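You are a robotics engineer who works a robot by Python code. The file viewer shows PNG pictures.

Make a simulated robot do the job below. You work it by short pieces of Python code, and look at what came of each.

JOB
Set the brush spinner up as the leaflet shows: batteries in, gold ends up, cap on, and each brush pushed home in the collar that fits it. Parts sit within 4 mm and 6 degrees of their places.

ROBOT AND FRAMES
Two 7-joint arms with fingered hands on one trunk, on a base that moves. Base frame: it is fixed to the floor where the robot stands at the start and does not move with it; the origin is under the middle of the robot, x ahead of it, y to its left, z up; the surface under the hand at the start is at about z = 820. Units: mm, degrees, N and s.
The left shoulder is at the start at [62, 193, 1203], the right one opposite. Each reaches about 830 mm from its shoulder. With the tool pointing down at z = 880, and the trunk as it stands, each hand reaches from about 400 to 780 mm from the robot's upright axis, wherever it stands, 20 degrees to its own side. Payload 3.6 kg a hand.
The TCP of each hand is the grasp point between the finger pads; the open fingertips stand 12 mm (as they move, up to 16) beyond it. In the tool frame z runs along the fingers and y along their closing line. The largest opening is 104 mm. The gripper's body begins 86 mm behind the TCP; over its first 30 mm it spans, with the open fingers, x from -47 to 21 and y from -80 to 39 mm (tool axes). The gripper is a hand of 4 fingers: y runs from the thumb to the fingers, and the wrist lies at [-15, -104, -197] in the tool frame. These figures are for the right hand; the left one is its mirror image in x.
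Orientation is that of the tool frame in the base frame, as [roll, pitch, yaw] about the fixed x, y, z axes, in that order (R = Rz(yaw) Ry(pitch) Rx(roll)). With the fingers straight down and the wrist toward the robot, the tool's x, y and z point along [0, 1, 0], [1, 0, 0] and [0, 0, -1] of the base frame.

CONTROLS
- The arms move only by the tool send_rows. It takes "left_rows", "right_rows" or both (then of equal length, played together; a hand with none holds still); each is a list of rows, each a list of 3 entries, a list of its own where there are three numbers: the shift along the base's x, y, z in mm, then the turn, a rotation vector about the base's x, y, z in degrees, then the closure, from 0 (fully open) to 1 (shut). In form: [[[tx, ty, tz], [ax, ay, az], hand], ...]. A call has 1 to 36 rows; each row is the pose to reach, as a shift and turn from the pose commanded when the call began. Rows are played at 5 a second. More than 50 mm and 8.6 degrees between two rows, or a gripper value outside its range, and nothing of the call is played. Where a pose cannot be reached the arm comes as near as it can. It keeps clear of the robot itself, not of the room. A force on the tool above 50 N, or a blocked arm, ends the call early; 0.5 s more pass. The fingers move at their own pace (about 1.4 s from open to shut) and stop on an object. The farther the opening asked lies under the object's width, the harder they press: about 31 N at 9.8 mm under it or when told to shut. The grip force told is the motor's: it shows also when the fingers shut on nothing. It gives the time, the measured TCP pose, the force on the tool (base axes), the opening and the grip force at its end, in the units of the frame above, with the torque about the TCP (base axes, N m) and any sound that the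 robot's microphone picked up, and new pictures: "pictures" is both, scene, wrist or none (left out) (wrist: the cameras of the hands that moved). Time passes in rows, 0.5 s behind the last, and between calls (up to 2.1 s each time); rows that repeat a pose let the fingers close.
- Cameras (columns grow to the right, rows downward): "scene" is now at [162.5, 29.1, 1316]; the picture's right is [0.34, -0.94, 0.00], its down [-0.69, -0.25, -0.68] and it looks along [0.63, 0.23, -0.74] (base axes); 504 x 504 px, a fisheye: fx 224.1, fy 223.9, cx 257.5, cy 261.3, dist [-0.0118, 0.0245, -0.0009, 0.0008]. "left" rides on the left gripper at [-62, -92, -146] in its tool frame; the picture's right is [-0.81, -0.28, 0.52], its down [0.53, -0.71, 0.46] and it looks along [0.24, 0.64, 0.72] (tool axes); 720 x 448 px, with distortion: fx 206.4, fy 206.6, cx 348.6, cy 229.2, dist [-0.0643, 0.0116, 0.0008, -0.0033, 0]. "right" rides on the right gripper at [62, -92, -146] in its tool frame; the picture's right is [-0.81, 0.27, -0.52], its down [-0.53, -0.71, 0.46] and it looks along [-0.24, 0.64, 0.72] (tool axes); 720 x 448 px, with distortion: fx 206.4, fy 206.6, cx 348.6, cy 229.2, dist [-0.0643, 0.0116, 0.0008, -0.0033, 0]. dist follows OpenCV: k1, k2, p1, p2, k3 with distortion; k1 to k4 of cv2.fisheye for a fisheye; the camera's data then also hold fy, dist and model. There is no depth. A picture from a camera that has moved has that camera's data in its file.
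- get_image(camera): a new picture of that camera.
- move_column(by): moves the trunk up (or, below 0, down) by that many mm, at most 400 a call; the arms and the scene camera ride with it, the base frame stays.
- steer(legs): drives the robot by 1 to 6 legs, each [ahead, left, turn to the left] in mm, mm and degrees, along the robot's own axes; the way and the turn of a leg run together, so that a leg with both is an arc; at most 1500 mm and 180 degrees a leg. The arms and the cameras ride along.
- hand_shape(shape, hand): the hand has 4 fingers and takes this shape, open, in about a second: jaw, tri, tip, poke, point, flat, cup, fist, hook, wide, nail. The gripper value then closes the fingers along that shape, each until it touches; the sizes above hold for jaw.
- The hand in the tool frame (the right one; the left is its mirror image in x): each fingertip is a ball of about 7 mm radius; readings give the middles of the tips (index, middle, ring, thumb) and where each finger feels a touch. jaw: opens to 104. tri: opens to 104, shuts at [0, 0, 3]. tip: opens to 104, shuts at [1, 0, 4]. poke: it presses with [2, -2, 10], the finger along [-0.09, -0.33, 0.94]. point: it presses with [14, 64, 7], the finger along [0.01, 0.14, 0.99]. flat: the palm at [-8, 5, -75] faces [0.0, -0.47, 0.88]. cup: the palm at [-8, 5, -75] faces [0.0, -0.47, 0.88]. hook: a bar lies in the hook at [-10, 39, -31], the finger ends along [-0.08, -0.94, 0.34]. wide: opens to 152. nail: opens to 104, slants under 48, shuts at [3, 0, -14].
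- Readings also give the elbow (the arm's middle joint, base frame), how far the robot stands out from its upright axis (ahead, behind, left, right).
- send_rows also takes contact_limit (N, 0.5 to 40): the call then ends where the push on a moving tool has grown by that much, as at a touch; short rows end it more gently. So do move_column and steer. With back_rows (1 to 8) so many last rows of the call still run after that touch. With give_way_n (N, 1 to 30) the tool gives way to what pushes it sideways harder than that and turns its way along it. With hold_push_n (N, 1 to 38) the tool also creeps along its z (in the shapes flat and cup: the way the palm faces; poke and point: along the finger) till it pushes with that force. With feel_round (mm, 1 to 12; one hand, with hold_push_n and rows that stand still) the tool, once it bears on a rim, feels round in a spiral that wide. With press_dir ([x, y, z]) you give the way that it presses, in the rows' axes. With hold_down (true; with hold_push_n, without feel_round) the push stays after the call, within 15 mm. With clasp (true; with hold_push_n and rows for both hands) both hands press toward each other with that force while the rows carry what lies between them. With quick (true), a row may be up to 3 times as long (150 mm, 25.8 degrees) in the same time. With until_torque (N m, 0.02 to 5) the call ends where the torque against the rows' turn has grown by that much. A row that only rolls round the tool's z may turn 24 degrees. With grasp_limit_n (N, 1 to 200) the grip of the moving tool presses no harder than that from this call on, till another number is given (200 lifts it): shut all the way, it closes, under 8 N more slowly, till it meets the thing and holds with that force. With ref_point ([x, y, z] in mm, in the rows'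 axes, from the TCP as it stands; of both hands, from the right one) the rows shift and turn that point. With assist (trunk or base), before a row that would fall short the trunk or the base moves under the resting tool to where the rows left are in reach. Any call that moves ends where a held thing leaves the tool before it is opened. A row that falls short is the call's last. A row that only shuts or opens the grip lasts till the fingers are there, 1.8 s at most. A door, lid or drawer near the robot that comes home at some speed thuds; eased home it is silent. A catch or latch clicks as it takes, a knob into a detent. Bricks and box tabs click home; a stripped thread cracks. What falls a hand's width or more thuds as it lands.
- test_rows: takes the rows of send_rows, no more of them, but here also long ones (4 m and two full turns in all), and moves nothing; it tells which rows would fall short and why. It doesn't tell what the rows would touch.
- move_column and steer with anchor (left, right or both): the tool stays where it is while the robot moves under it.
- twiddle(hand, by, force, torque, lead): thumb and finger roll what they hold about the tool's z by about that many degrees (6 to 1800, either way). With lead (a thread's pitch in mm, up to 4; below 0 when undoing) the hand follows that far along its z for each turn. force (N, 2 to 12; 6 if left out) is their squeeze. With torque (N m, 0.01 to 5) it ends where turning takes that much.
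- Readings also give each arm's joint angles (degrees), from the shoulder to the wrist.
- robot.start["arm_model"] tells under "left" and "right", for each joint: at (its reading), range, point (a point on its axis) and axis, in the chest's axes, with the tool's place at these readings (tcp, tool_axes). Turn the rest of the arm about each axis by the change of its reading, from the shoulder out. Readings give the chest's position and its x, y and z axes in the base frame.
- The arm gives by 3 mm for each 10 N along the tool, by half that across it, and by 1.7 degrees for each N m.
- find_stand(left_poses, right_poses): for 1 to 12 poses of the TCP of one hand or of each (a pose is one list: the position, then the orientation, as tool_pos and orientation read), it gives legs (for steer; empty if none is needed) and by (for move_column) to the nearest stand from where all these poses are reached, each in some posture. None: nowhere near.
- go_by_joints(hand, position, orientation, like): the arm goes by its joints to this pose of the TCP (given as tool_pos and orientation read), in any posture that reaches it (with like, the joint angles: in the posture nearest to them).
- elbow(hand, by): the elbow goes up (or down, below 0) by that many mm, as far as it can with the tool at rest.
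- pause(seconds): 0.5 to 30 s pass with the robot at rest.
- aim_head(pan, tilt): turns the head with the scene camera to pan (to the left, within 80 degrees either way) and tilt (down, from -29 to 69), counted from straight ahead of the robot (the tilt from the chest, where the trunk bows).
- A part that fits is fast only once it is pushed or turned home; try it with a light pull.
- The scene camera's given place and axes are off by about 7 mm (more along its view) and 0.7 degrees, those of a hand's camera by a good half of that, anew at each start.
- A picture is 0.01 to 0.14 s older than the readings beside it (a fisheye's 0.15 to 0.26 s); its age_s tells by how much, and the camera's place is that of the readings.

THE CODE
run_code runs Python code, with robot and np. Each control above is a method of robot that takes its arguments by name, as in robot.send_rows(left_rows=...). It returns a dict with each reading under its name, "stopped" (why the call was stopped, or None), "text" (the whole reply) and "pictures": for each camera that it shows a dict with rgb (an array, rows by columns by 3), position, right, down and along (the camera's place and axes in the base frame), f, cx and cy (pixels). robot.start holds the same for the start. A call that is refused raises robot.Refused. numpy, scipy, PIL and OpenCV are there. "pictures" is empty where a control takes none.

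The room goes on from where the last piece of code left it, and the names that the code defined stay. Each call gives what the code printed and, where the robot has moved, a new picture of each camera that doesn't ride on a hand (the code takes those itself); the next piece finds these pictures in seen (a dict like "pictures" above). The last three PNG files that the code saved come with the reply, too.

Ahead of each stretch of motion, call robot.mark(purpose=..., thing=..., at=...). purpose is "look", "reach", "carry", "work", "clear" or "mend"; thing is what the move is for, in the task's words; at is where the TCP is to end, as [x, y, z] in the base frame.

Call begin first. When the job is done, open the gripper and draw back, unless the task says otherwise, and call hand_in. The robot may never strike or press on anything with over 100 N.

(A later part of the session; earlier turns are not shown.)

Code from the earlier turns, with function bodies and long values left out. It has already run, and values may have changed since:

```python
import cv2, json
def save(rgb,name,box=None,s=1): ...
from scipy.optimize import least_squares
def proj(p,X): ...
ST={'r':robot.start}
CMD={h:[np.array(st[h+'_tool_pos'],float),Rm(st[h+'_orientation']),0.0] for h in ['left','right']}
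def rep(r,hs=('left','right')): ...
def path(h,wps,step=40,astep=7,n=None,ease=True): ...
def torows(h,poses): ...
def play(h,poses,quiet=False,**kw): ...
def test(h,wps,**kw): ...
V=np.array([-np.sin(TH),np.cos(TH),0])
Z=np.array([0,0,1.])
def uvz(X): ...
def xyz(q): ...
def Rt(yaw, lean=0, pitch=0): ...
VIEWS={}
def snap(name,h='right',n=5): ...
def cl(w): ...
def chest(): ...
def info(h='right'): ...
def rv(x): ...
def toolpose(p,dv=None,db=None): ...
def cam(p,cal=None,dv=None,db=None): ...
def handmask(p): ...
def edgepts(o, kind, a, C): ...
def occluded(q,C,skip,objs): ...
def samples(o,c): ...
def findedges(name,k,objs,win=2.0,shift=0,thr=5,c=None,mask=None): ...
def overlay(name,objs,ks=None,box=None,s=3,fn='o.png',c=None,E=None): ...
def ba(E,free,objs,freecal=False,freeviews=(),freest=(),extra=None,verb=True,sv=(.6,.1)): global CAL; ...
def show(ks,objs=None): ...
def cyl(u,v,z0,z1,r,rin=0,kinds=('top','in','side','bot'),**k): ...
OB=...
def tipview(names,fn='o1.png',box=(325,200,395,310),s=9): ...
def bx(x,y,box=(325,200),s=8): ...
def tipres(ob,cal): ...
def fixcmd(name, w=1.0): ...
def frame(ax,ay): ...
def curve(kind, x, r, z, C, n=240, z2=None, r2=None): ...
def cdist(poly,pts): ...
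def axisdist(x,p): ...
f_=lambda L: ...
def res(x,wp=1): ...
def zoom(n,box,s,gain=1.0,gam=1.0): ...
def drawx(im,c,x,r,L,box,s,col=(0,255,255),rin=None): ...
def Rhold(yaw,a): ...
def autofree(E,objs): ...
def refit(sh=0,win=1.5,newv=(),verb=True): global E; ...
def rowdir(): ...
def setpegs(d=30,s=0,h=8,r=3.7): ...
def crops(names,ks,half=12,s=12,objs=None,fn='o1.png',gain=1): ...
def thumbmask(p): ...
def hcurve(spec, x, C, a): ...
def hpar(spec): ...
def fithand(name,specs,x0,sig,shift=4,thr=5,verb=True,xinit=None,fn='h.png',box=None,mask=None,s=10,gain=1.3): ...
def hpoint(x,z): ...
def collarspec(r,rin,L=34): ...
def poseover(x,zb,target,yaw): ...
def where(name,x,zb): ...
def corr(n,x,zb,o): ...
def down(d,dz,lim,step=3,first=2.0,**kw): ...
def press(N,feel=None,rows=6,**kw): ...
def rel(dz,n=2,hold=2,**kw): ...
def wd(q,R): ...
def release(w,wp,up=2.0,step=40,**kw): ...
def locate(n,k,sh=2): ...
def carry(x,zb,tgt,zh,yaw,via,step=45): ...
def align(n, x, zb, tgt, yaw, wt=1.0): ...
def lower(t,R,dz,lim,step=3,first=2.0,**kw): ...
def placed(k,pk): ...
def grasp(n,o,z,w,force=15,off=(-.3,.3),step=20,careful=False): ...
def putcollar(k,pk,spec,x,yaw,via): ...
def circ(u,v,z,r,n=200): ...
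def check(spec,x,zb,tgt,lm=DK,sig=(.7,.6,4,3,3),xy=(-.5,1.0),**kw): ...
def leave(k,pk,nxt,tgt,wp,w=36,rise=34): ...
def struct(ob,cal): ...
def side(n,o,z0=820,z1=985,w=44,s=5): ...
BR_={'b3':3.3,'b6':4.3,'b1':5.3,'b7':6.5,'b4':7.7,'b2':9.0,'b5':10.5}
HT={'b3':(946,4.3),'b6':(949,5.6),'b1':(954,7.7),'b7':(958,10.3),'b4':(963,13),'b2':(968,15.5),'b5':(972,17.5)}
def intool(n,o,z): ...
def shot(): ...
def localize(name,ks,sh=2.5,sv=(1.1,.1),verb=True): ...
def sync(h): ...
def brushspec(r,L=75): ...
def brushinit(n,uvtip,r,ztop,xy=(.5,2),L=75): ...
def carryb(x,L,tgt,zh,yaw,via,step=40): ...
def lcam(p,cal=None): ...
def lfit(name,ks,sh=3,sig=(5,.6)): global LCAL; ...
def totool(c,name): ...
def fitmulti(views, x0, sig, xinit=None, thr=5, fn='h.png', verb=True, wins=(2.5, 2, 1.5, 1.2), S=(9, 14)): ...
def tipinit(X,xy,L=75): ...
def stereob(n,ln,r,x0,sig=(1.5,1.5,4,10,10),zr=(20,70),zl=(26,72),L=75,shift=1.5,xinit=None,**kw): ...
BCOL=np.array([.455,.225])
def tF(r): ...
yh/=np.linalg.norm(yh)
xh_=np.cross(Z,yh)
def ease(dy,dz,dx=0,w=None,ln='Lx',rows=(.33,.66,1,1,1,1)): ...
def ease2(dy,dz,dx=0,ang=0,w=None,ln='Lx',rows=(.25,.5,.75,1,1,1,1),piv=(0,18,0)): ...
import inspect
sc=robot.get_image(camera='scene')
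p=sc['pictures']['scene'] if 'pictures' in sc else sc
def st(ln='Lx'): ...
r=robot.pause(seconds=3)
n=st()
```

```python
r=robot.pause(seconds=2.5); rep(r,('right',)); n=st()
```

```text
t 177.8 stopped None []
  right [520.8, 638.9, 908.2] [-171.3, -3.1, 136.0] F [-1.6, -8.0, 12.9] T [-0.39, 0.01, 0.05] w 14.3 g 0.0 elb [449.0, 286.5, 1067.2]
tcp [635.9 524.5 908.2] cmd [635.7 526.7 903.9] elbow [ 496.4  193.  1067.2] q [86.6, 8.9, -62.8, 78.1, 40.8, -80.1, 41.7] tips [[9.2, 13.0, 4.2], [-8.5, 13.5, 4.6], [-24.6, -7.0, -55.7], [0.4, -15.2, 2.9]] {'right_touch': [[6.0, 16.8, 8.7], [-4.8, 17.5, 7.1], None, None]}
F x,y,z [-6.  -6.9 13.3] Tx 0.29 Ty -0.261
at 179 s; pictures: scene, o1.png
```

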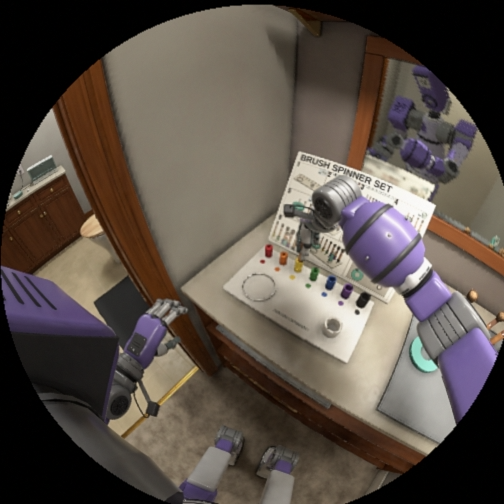

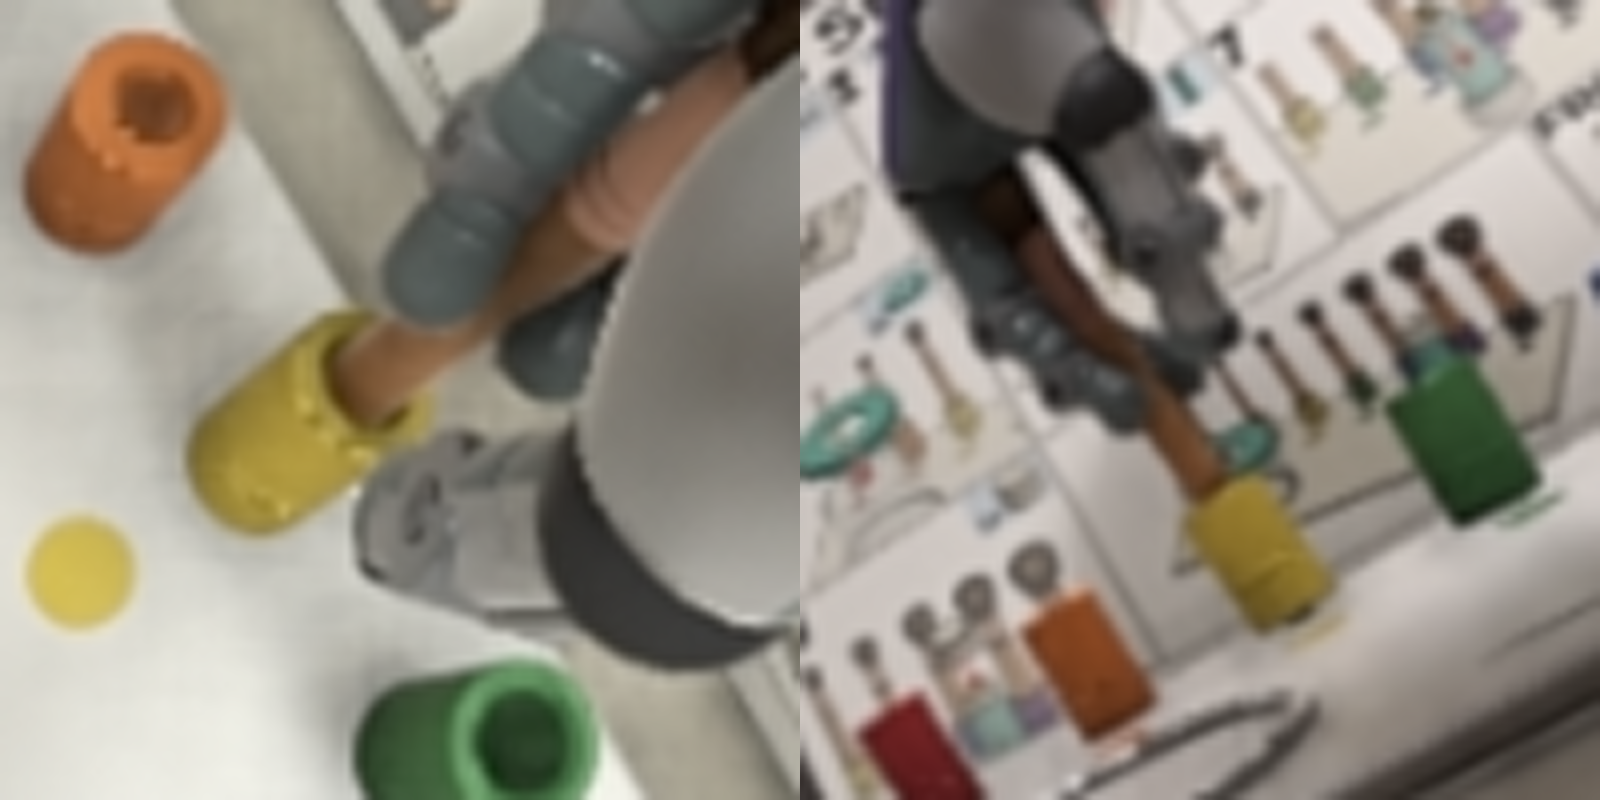

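```python
n=ease2(1.8,0,-1.5,-3)
```

```text
t 181.6 stopped None []
  right [522.3, 640.1, 902.3] [-174.4, -3.9, 136.1] F [0.7, -0.9, 0.5] T [-0.02, -0.03, -0.03] w 14.4 g 0.1 elb [453.0, 274.5, 1056.1]
tcp [637.6 525.3 902.3] cmd [637.9 526.5 902.9] elbow [ 498.   180.4 1056.1] q [84.8, 10.4, -63.1, 80.9, 38.1, -77.2, 43.2] tips [[8.2, 13.9, 4.4], [-8.2, 13.0, 4.3], [-24.6, -7.0, -55.7], [0.4, -15.2, 2.9]] {}
F x,y,z [ 0.1  0.1 -0. ] Tx -0.006 Ty -0.036
at 182 s; pictures: scene, o1.png
```

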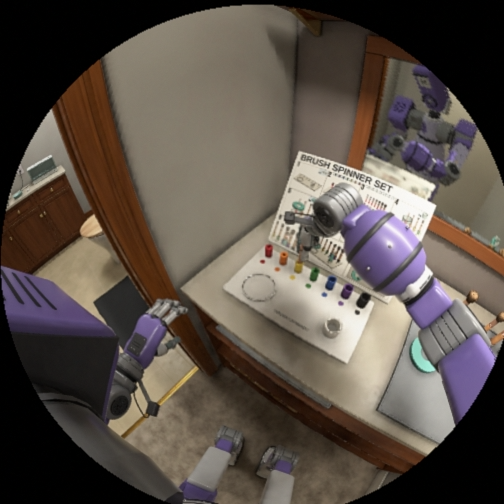

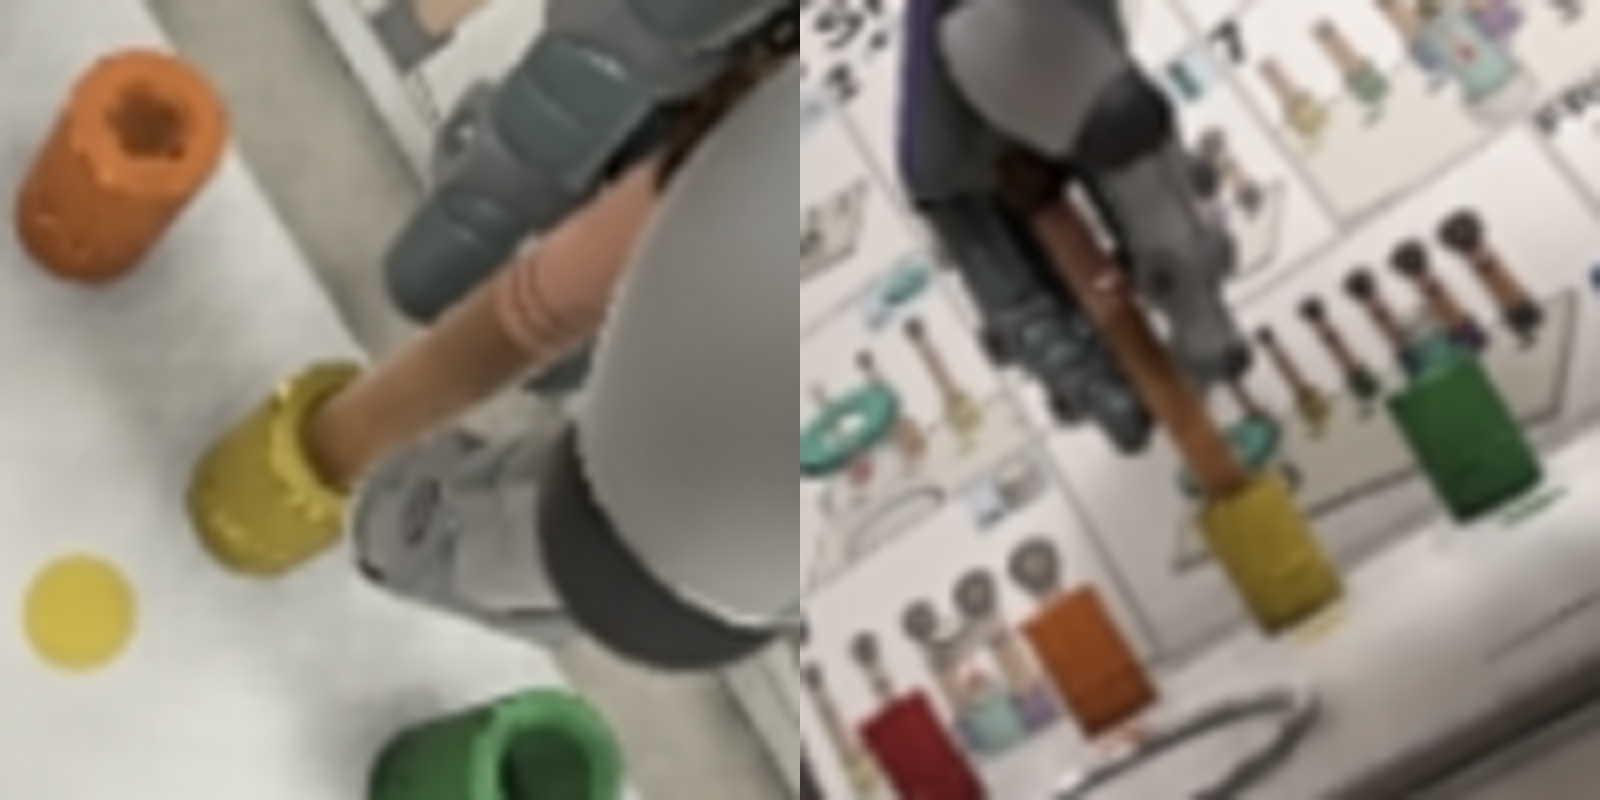

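```python
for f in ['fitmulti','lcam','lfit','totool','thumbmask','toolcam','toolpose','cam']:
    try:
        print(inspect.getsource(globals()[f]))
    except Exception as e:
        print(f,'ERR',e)
print(n)
localize(n,['dY','dO','dR','dG','red','orange','green','blue'])
t,R=toolpose(VIEWS[n]); print(uvz(t))
top=R.T@(xyz([637.5,530.1,847+75])-t); end=R.T@(xyz([637.5,530.1,847])-t); print(top,end)
```

```text
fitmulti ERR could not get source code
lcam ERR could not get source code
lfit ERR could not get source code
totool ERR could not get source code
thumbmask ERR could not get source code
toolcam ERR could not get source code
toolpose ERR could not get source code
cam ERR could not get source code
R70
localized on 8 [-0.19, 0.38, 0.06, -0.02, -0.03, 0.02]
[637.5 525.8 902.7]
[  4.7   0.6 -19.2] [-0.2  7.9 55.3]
at 182 s; pictures: none, as the robot has not moved
```

```python
def xfrom(n,top,end):
    t,R=toolpose(VIEWS[n]); a=R.T@(xyz(top)-t); b=R.T@(xyz(end)-t); d=(b-a)/np.linalg.norm(b-a)
    def f(x): return np.r_[hpoint(x,0)[0]-a,hpoint(x,75)[0]-b]
    return least_squares(f,[0,0,-20,0,0]).x
x0=xfrom(n,[637.5,530.1,922],[637.5,530.1,847]); print(x0)
x=stereob(n,'Lx',5.3,x0,sig=(5,5,4,10,10),zr=(0,48),zl=(5,50),shift=3,col=BCOL)
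print(x, where(n,x,0),where(n,x,54))
def drawline(n,c,pts,box,s,cols):
    im=zoom(n,box,s,1.15,.9).copy()
    for P,col in zip(pts,cols):
        q=(proj(c,np.array(P))-np.array(box[:2])+.5)*s
        cv2.polylines(im,[np.round(q).astype(np.int32)],False,col,1,cv2.LINE_AA)
    return im
t,R=toolpose(VIEWS[n])
ax=[xyz([637.5,530.1,z]) for z in np.linspace(833.5,971,20)]
ft=[t+R@hpoint(x,z)[0] for z in np.linspace(-49,75,20)]
save(np.hstack([drawline(n,cam(VIEWS[n]),[ax,ft],(290,205,400,315),8,[(0,255,0),(255,0,255)]),drawline('Lx',lcam(VIEWS['Lx']),[ax,ft],(395,100,505,210),8,[(0,255,0),(255,0,255)])]),'o1.png')
```

```text
[  3.2   2.8 -22.8  -5.6  -3.8]
stereo [2.42, 4.59, -23.11, -8.42, -3.92] sd [1.1 1.8 3.9 2.3 1.4] n [np.int64(40), np.int64(44)] med 0.27
end [641.5 531.9 847.1] tilt [2.3 1.5]
[  2.4   4.6 -23.1  -8.4  -3.9] (array([638.5, 529.8, 922. ]), array([ 0.,  0., -1.])) (array([640.7, 531.3, 868.1]), array([ 0.,  0., -1.]))
at 182 s; pictures: h.png, o1.png
```

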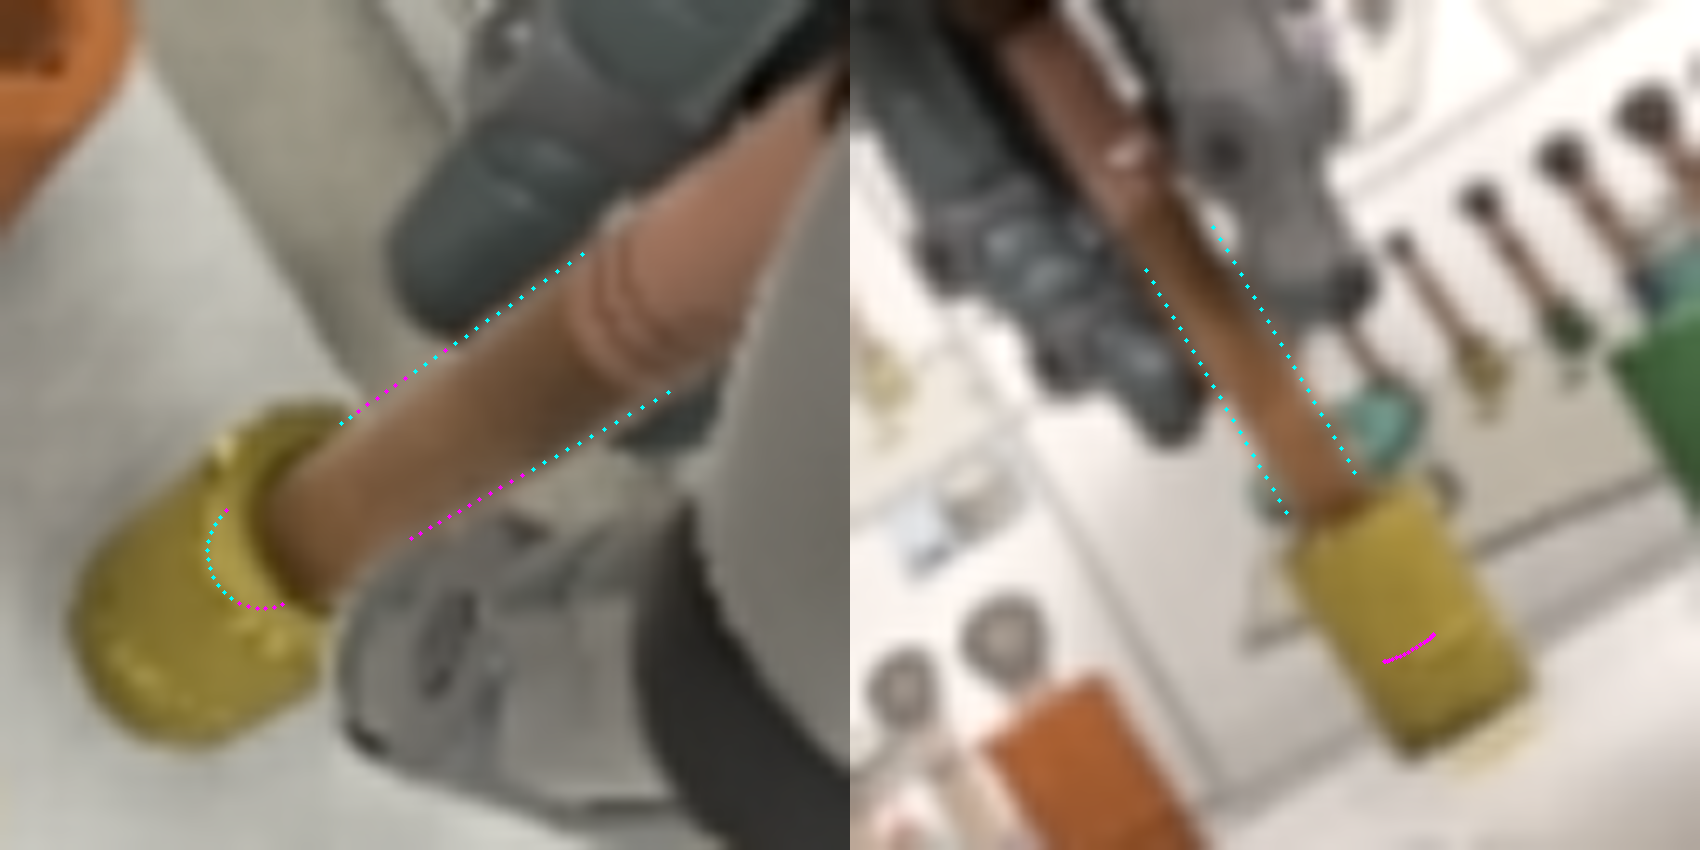

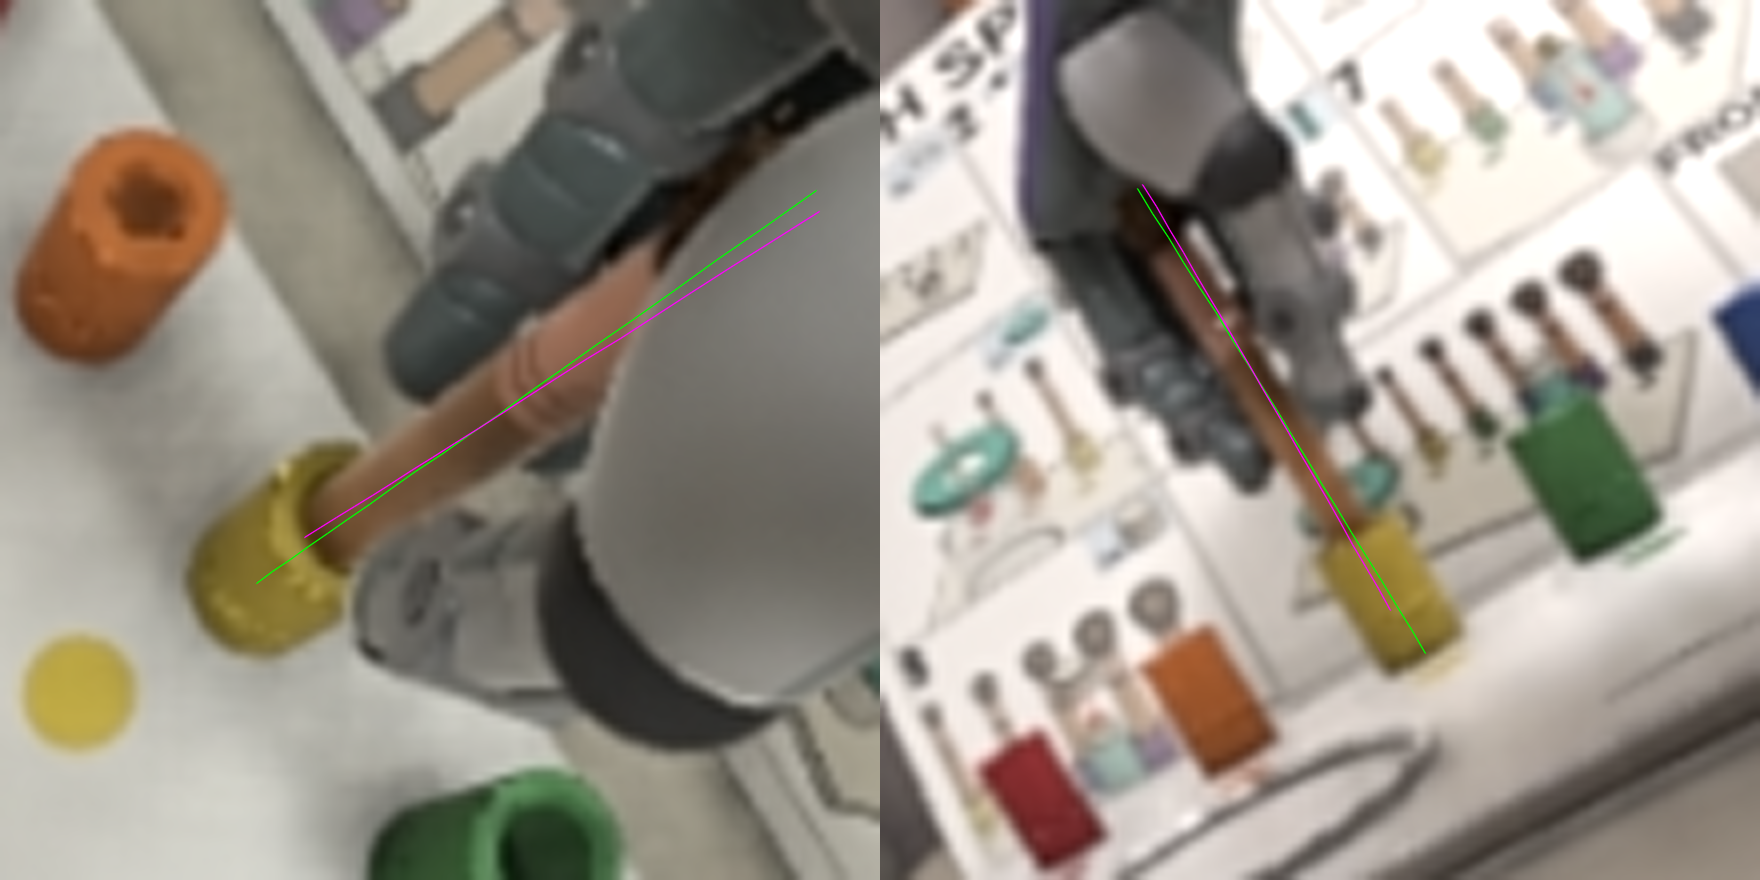

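```python
fixcmd(n)
p0,R0,_=CMD['right']; q=uvz(p0)
o=OB['b7']; Rg=Rt(-25,3)
wp=[(xyz([q[0],q[1],950]),R0,None),(xyz([q[0]-2,q[1]-6,992]),R0,None),(xyz([630,440,1015]),Rt(27),None),(xyz([640,200,1015]),Rt(8),None),(xyz([690,-60,1015]),Rt(-12),None),(xyz([752,-225,1000]),Rt(-24,3),None),(xyz([o['u'],o['v'],975]),Rg,None)]
old=list(CMD['right']); CMD['right'][2]=cl(36); print(test('right',wp,step=42)); CMD['right']=old
print(len(path('right',wp,42)))
```

```text
offset [-0.4 -0.6 -0.2] [-0.23, 0.27, -0.02]
every row is in reach
right fingertips at the last pose, as now bent (base frame): [[816.0, -86.0, 970.0], [812.0, -101.0, 969.0], [787.0, -116.0, 1027.0], [786.0, -87.0, 971.0]]
23
at 182 s; pictures: scene
```

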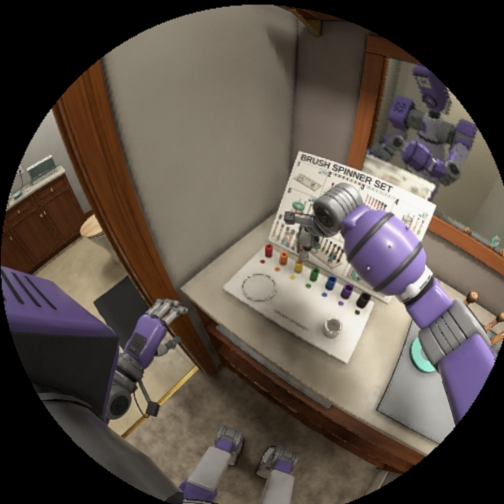

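```python
robot.mark(purpose='clear',thing='brush in the yellow collar',at=xyz([q[0]-2,q[1]-6,992]).tolist())
old=list(CMD['right']); CMD['right'][2]=cl(36); ps=path('right',wp,42); CMD['right']=old
k=[i for i,p_ in enumerate(ps) if p_[0][2]>990][0]
r=play('right',[(p0,R0,cl(36))]+ps[:k+1])
robot.mark(purpose='reach',thing='brush for the green collar',at=xyz([o['u'],o['v'],903]).tolist())
r=play('right',ps[k+1:]); info()
n=shot(); snap('Lx','left',6)
localize(n,['b7','b6','b5','bat1','bat2','neck','body','bowl','cap'])
ob=locate(n,'b7')
overlay(n,OB,['b7','b6','b5','bat1','bat2','neck','body','bowl','cap'],box=(200,130,520,420),s=3,fn='o1.png')
save(zoom('Lx',(380,60,540,220),6),'o2.png')
```

```text
t 183.2 stopped None []
  right [522.9, 625.6, 995.8] [-175.3, -3.0, 135.1] F [-0.9, 0.7, 0.3] T [-0.02, 0.02, 0.0] w 34.4 g 0.1 elb [470.1, 276.1, 1099.6]
t 187.7 stopped None []
  right [798.5, -90.3, 973.2] [-179.8, -2.9, 76.3] F [0.0, 0.1, -0.2] T [-0.02, -0.02, 0.01] w 34.4 g 0.1 elb [405.6, -62.4, 1165.9]
tcp [ 765.3 -245.   973.2] cmd [ 766.5 -246.2  975. ] elbow [ 385.5 -140.7 1165.9] q [68.4, 79.0, -35.4, 54.3, 71.5, -55.9, 16.7] tips [[8.8, 24.8, 4.9], [-8.1, 25.5, 4.1], [-24.6, -7.0, -55.7], [0.1, -26.1, 3.1]] {}
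localized on 4 [1.13, 0.53, 0.25, -0.0, -0.01, -0.02]
located b7 764.3 -243.6 was 766.5 -246.2 n 9
at 188 s; pictures: scene, o1.png, o2.png
```

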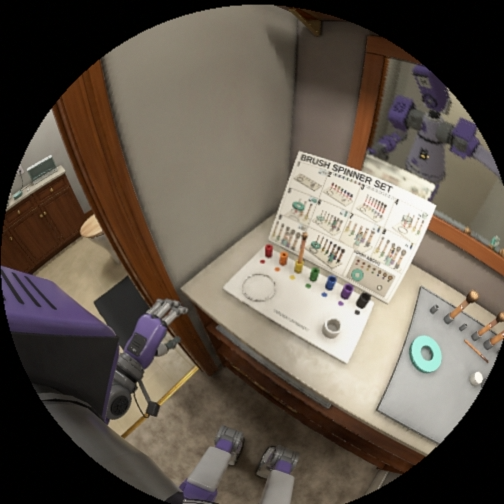

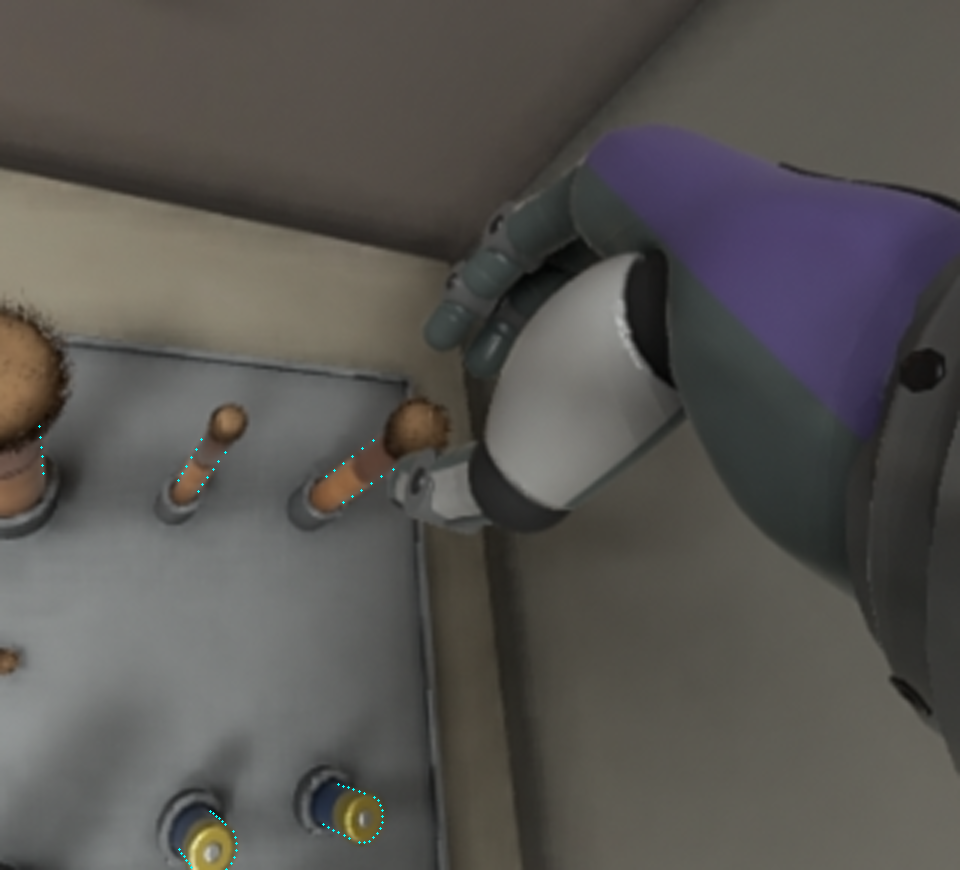

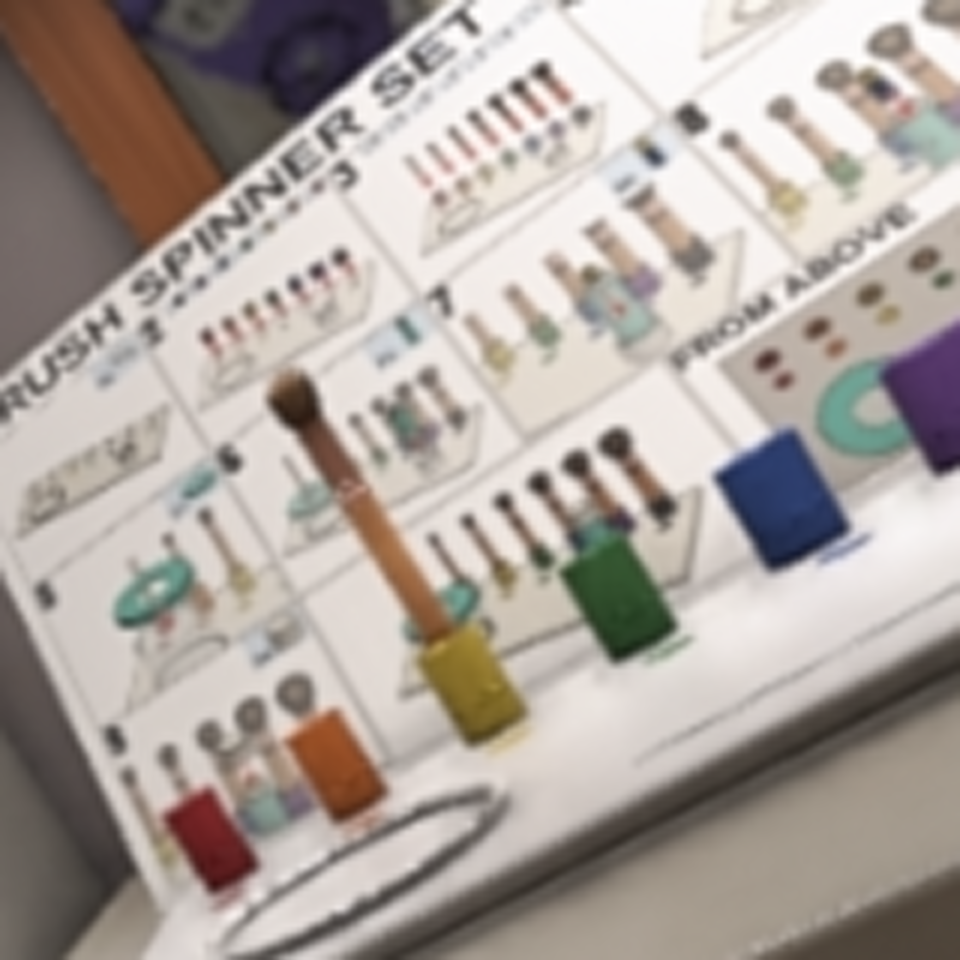

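```python
def circ(u,v,z,r,N=24): return np.array([xyz([u+r*np.cos(a),v+r*np.sin(a),z]) for a in np.linspace(0,2*np.pi,N+1)])
def brushlines(c,u,v,k,zb=830):
    r=BR_[k]; top,hr=HT[k]; top=top-830+zb
    P=xyz([u,v,0]); d=P-c['position']; d[2]=0; d/=np.linalg.norm(d); e=np.array([d[1],-d[0],0])
    L=[[P+e*r*s+Z*z for z in np.linspace(zb+25,zb+105,9)] for s in(-1,1)]
    L+=[circ(u,v,zb+75,r),circ(u,v,zb+25,r+4),[P+Z*z for z in np.linspace(zb+105,top,4)]]
    return L
c=cam(VIEWS[n]); L=brushlines(c,766.5,-246.2,'b7')+brushlines(c,766.1,-186.2,'b6')
save(drawline(n,c,L,(240,240,370,320),12,[(0,255,0)]*len(L)),'o1.png')
print(intool(n,OB['b7'],905),intool(n,OB['b7'],958))
```

```text
[-5.3  1.4 68.9] [-2.6  1.2 16. ]
at 188 s; pictures: o1.png
```

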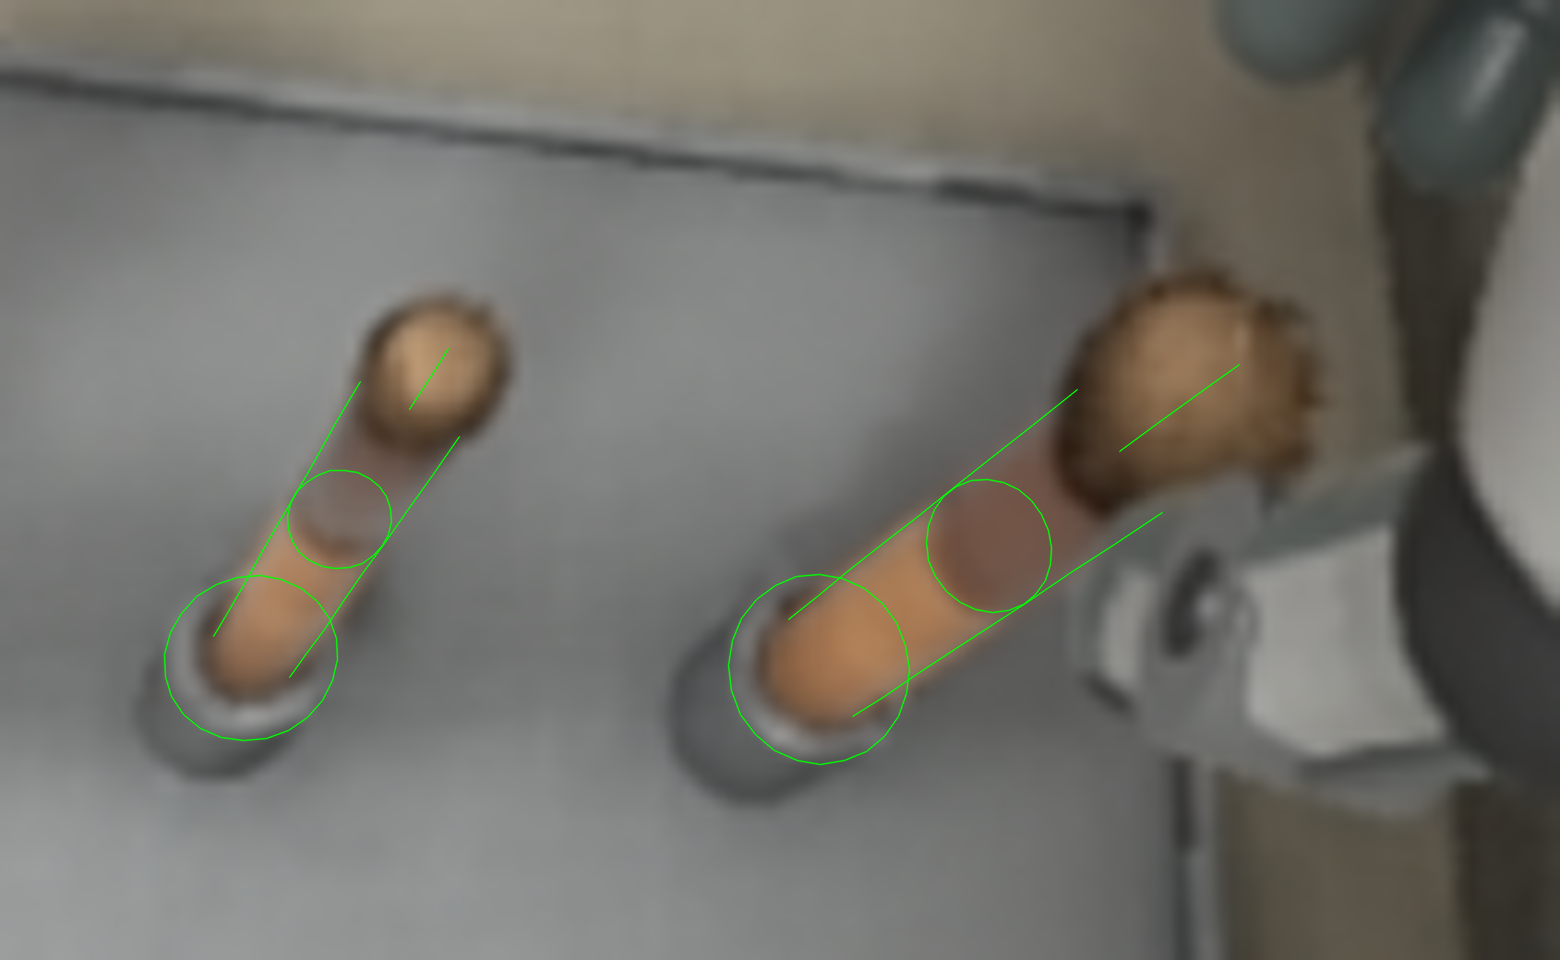

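```python
r=grasp(n,OB['b7'],903,4.0,force=11,off=(0,1.5),step=22)
n=shot(); localize(n,['b6','b5','bat1','bat2','neck','body','bowl','cap'])
save(zoom(n,(280,190,420,330),7,1.4,.85),'o1.png'); print(r['right_mean force'] if 'right_mean force' in r else None, intool(n,OB['b7'],899))
```

```text
offset [-0.3  2.2 -0.9] [-0.08, 0.23, 0.02]
t 190.8 stopped None []
  right [799.0, -92.2, 903.3] [-179.9, -2.8, 76.4] F [0.6, 0.4, 0.3] T [0.01, -0.05, -0.03] w 8.1 g 7.3 elb [409.2, -53.0, 1139.6]
tcp [ 765.4 -247.   903.3] cmd [ 765.1 -245.8  903. ] elbow [ 390.9 -132.2 1139.6] q [62.0, 74.5, -36.0, 48.6, 73.2, -46.8, 14.8] tips [[8.0, 7.1, 3.2], [-9.2, 9.6, 3.4], [-24.8, -7.3, -59.4], [-0.6, -10.8, 1.0]] {'right_touch': [[4.4, 5.8, 3.2], [-6.0, 6.2, 2.3], None, [-0.9, -5.5, 2.9]]}
localized on 4 [1.08, 0.58, 0.44, -0.01, -0.01, 0.12]
[-0.09, 0.08, 0.17] [-0.1 -0.3  4.5]
at 191 s; pictures: scene, o1.png
```

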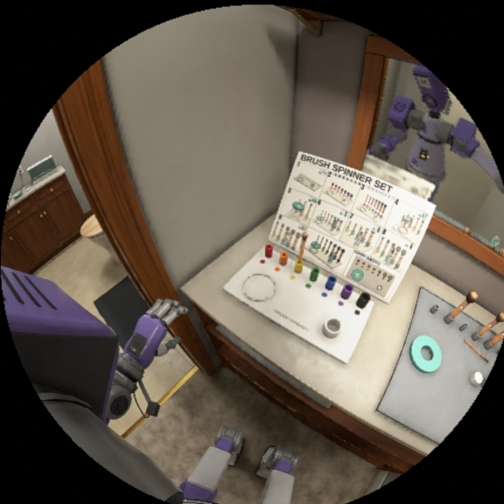

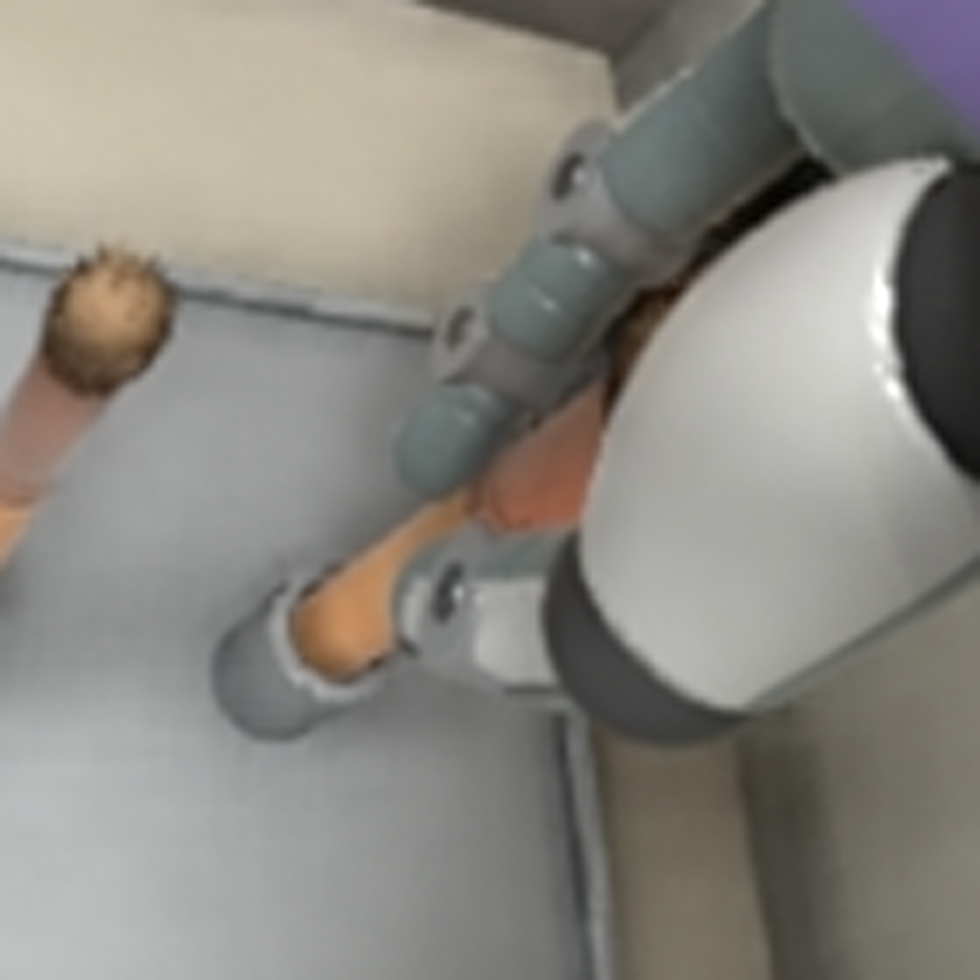

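```python
x=xfrom(n,[766.5,-246.2,905],[766.5,-246.2,830]); print(x)
def liftcarry(x,tgt,yaw,via,zh=876,L=75,up=40,step=42,thing=''):
    p0,R0,c_=CMD['right']; t,R=poseover(x,L,[tgt['u'],tgt['v'],zh],yaw); ax=hpoint(x,L)[1]
    robot.mark(purpose='carry',thing=thing,at=(t-Z*(zh-847)).tolist())
    first=[(p0+Z*z,R0,c_) for z in (5,15,28,up)]
    old=list(CMD['right']); CMD['right']=list(first[-1])
    wp=[(xyz(q),Rhold(y,ax),None) for q,y in via]+[(t+Z*14-V*25,R,None),(t,R,None)]
    ps=first+path('right',wp,step); CMD['right']=old
    tx=robot.test_rows(right_rows=torows('right',ps))['text']
    if not tx.startswith('every'): print(tx); return None
    r=play('right',ps); info(); return r
r=liftcarry(x,OB['green'],22,[([735,-235,985],-24),([695,-150,1000],-18),([680,0,1000],-8),([645,200,995],6),([638,380,980],18)],thing='brush for the green collar')
if r:
    n=shot(); snap('Lx','left',6); localize(n,['dY','dO','dG','dB','dP','dK','blue','purple','black','orange'])
    x=stereob(n,'Lx',6.5,x,col=BCOL)
```

```text
[-0.1 -0.4 -5.  -0.1 -2.7]
t 196.2 stopped None []
  right [534.2, 594.0, 949.9] [179.7, -2.9, 123.4] F [0.7, -0.2, 0.2] T [-0.02, 0.04, 0.01] w 8.0 g 10.7 elb [464.0, 238.8, 1054.3]
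tcp [640.2 477.8 949.9] cmd [640.2 480.1 949.5] elbow [ 501.8  143.3 1054.3] q [83.4, 17.0, -59.6, 97.5, 29.5, -89.5, 57.4] tips [[8.7, 6.7, 3.3], [-9.2, 9.6, 3.4], [-25.0, -4.4, -65.2], [0.3, -9.4, 1.8]] {'right_touch': [[4.5, 3.9, 2.9], [-6.0, 5.9, 2.4], None, [-0.8, -4.8, 2.2]]}
localized on 10 [0.3, -0.21, -0.08, -0.04, -0.05, -0.0]
stereo [-0.48, -0.01, -5.46, 1.41, -1.39] sd [0.8 1.3 0.4 1.2 0.8] n [np.int64(52), np.int64(61)] med 0.21
end [638.9 478.7 877.8] tilt [-1.7  0.9]
at 196 s; pictures: scene, h.png
```

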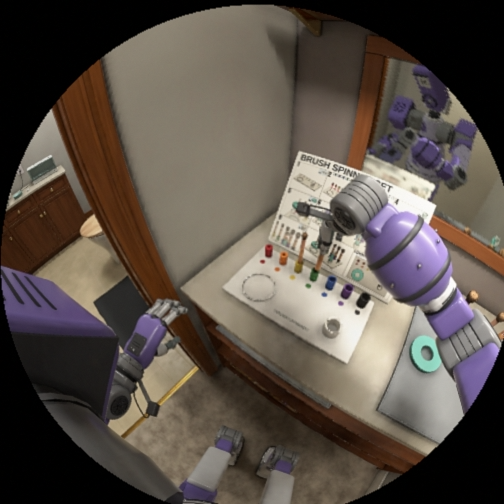

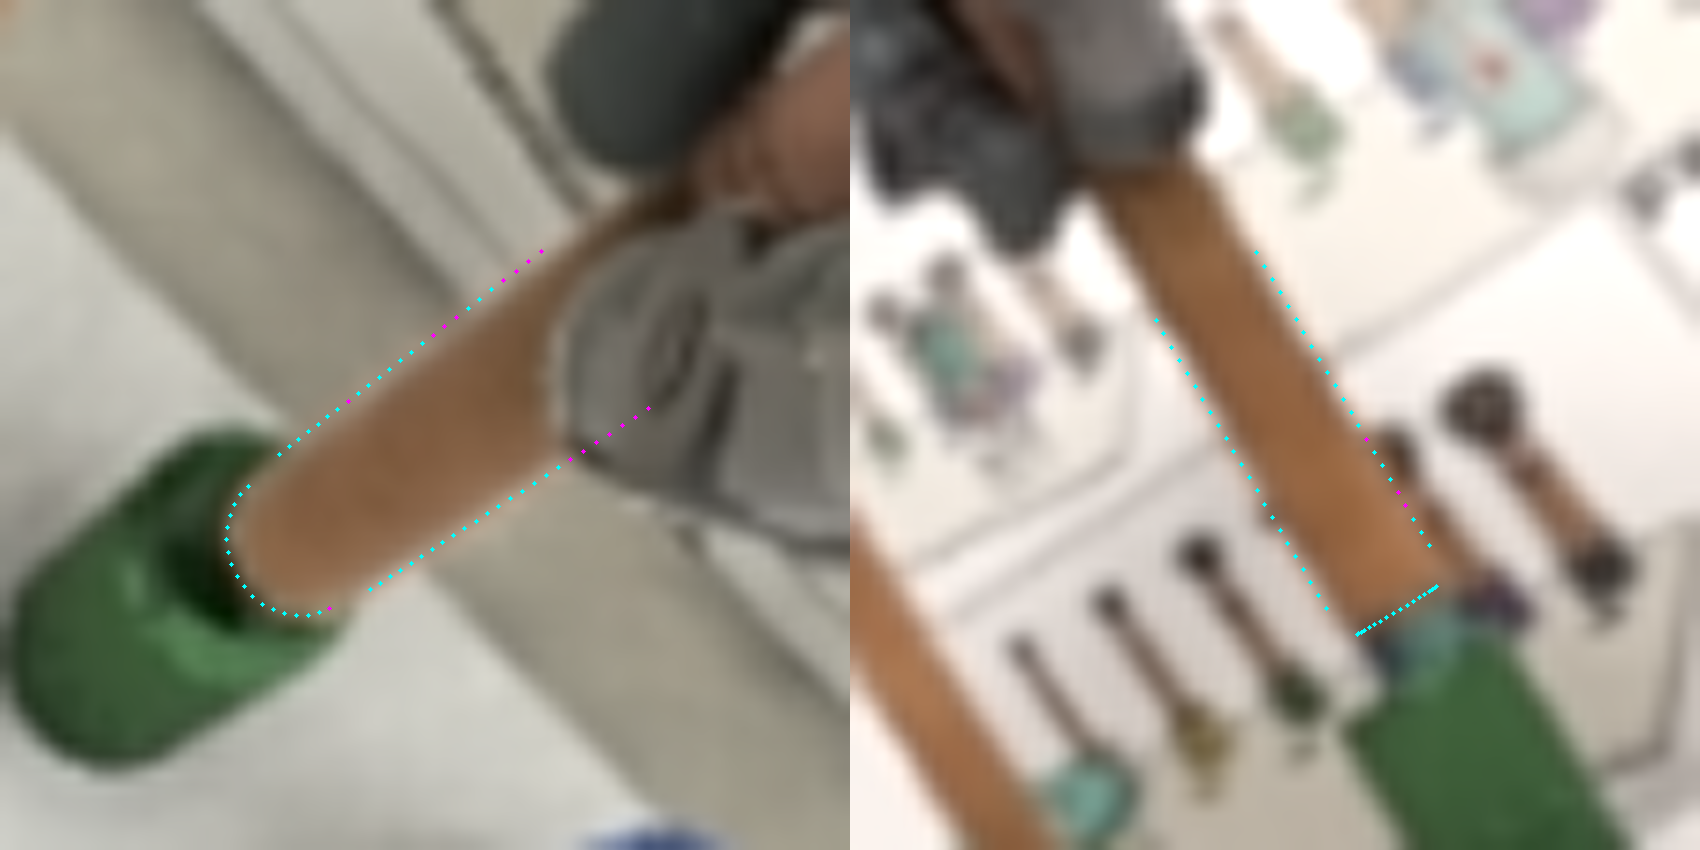

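```python
print(lfit('Lx',['red','orange','yellow','green','blue','purple']))
x=stereob(n,'Lx',6.5,x,col=BCOL)
overlay('Lx',OB,['red','orange','yellow','green','blue','purple'],box=(400,100,540,220),s=8,fn='o1.png',c=lcam(VIEWS['Lx']))
```

```text
left cam [-1.19, 2.87, -1.53, -0.26, -0.38, -0.14] n 249 med 0.13
{'red': {'u': np.float64(632.739135002553), 'v': np.float64(630.0079170892518), 'z0': 833.6, 'z1': 868.3, 'r': 10.8, 'rin': 4.2, 'kinds': ('side', 'bot', 'far'), 'n': 32}, 'orange': {'u': np.float64(635.111641949339), 'v': np.float64(580.0556187152358), 'z0': 833.6, 'z1': 868.3, 'r': np.float64(10.721454609437), 'rin': np.float64(4.750181777141396), 'kinds': ('side', 'bot', 'far'), 'n': 32}, 'yellow': {'u': np.float64(637.4943276416981), 'v': np.float64(530.0817654201273), 'z0': 833.6, 'z1': 868.3, 'r': np.float64(10.82461586586901), 'rin': np.float64(5.6113777052960945), 'kinds': ('side', 'bot', 'far'), 'n': 32}, 'green': {'u': np.float64(639.8648988175503), 'v': np.float64(480.1193024566047), 'z0': 833.6, 'z1': 868.3, 'r': np.float64(11.137693052364527), 'rin': np.float64(6.753722958632655), 'kinds': ('side', 'bot', 'far'), 'n': 32}, 'blue': {'u': np.float64(642.214687799319), 'v': np.float64(430.17412486029383), 'z0': 833.6, 'z1': 868.3, 'r': np.float64(11.703086406933547), 'rin': np.float64(8.601759597384811), 'kinds': ('side', 'bot', 'far'), 'n': 32}, 'purple': {'u': np.float64(644.5711901531657), 'v': np.float64(380.24606937674065), 'z0': 833.6, 'z1': 868.3, 'r': np.float64(13.054924870053474), 'rin': np.float64(9.783300408832337), 'kinds': ('side', 'bot', 'far'), 'n': 32}}
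stereo [-0.91, 0.34, -5.18, 1.61, -1.11] sd [0.8 1.3 0.4 1.2 0.8] n [np.int64(53), np.int64(61)] med 0.21
end [639.1 478.6 877.5] tilt [-1.9  1.1]
at 196 s; pictures: h.png, o1.png
```

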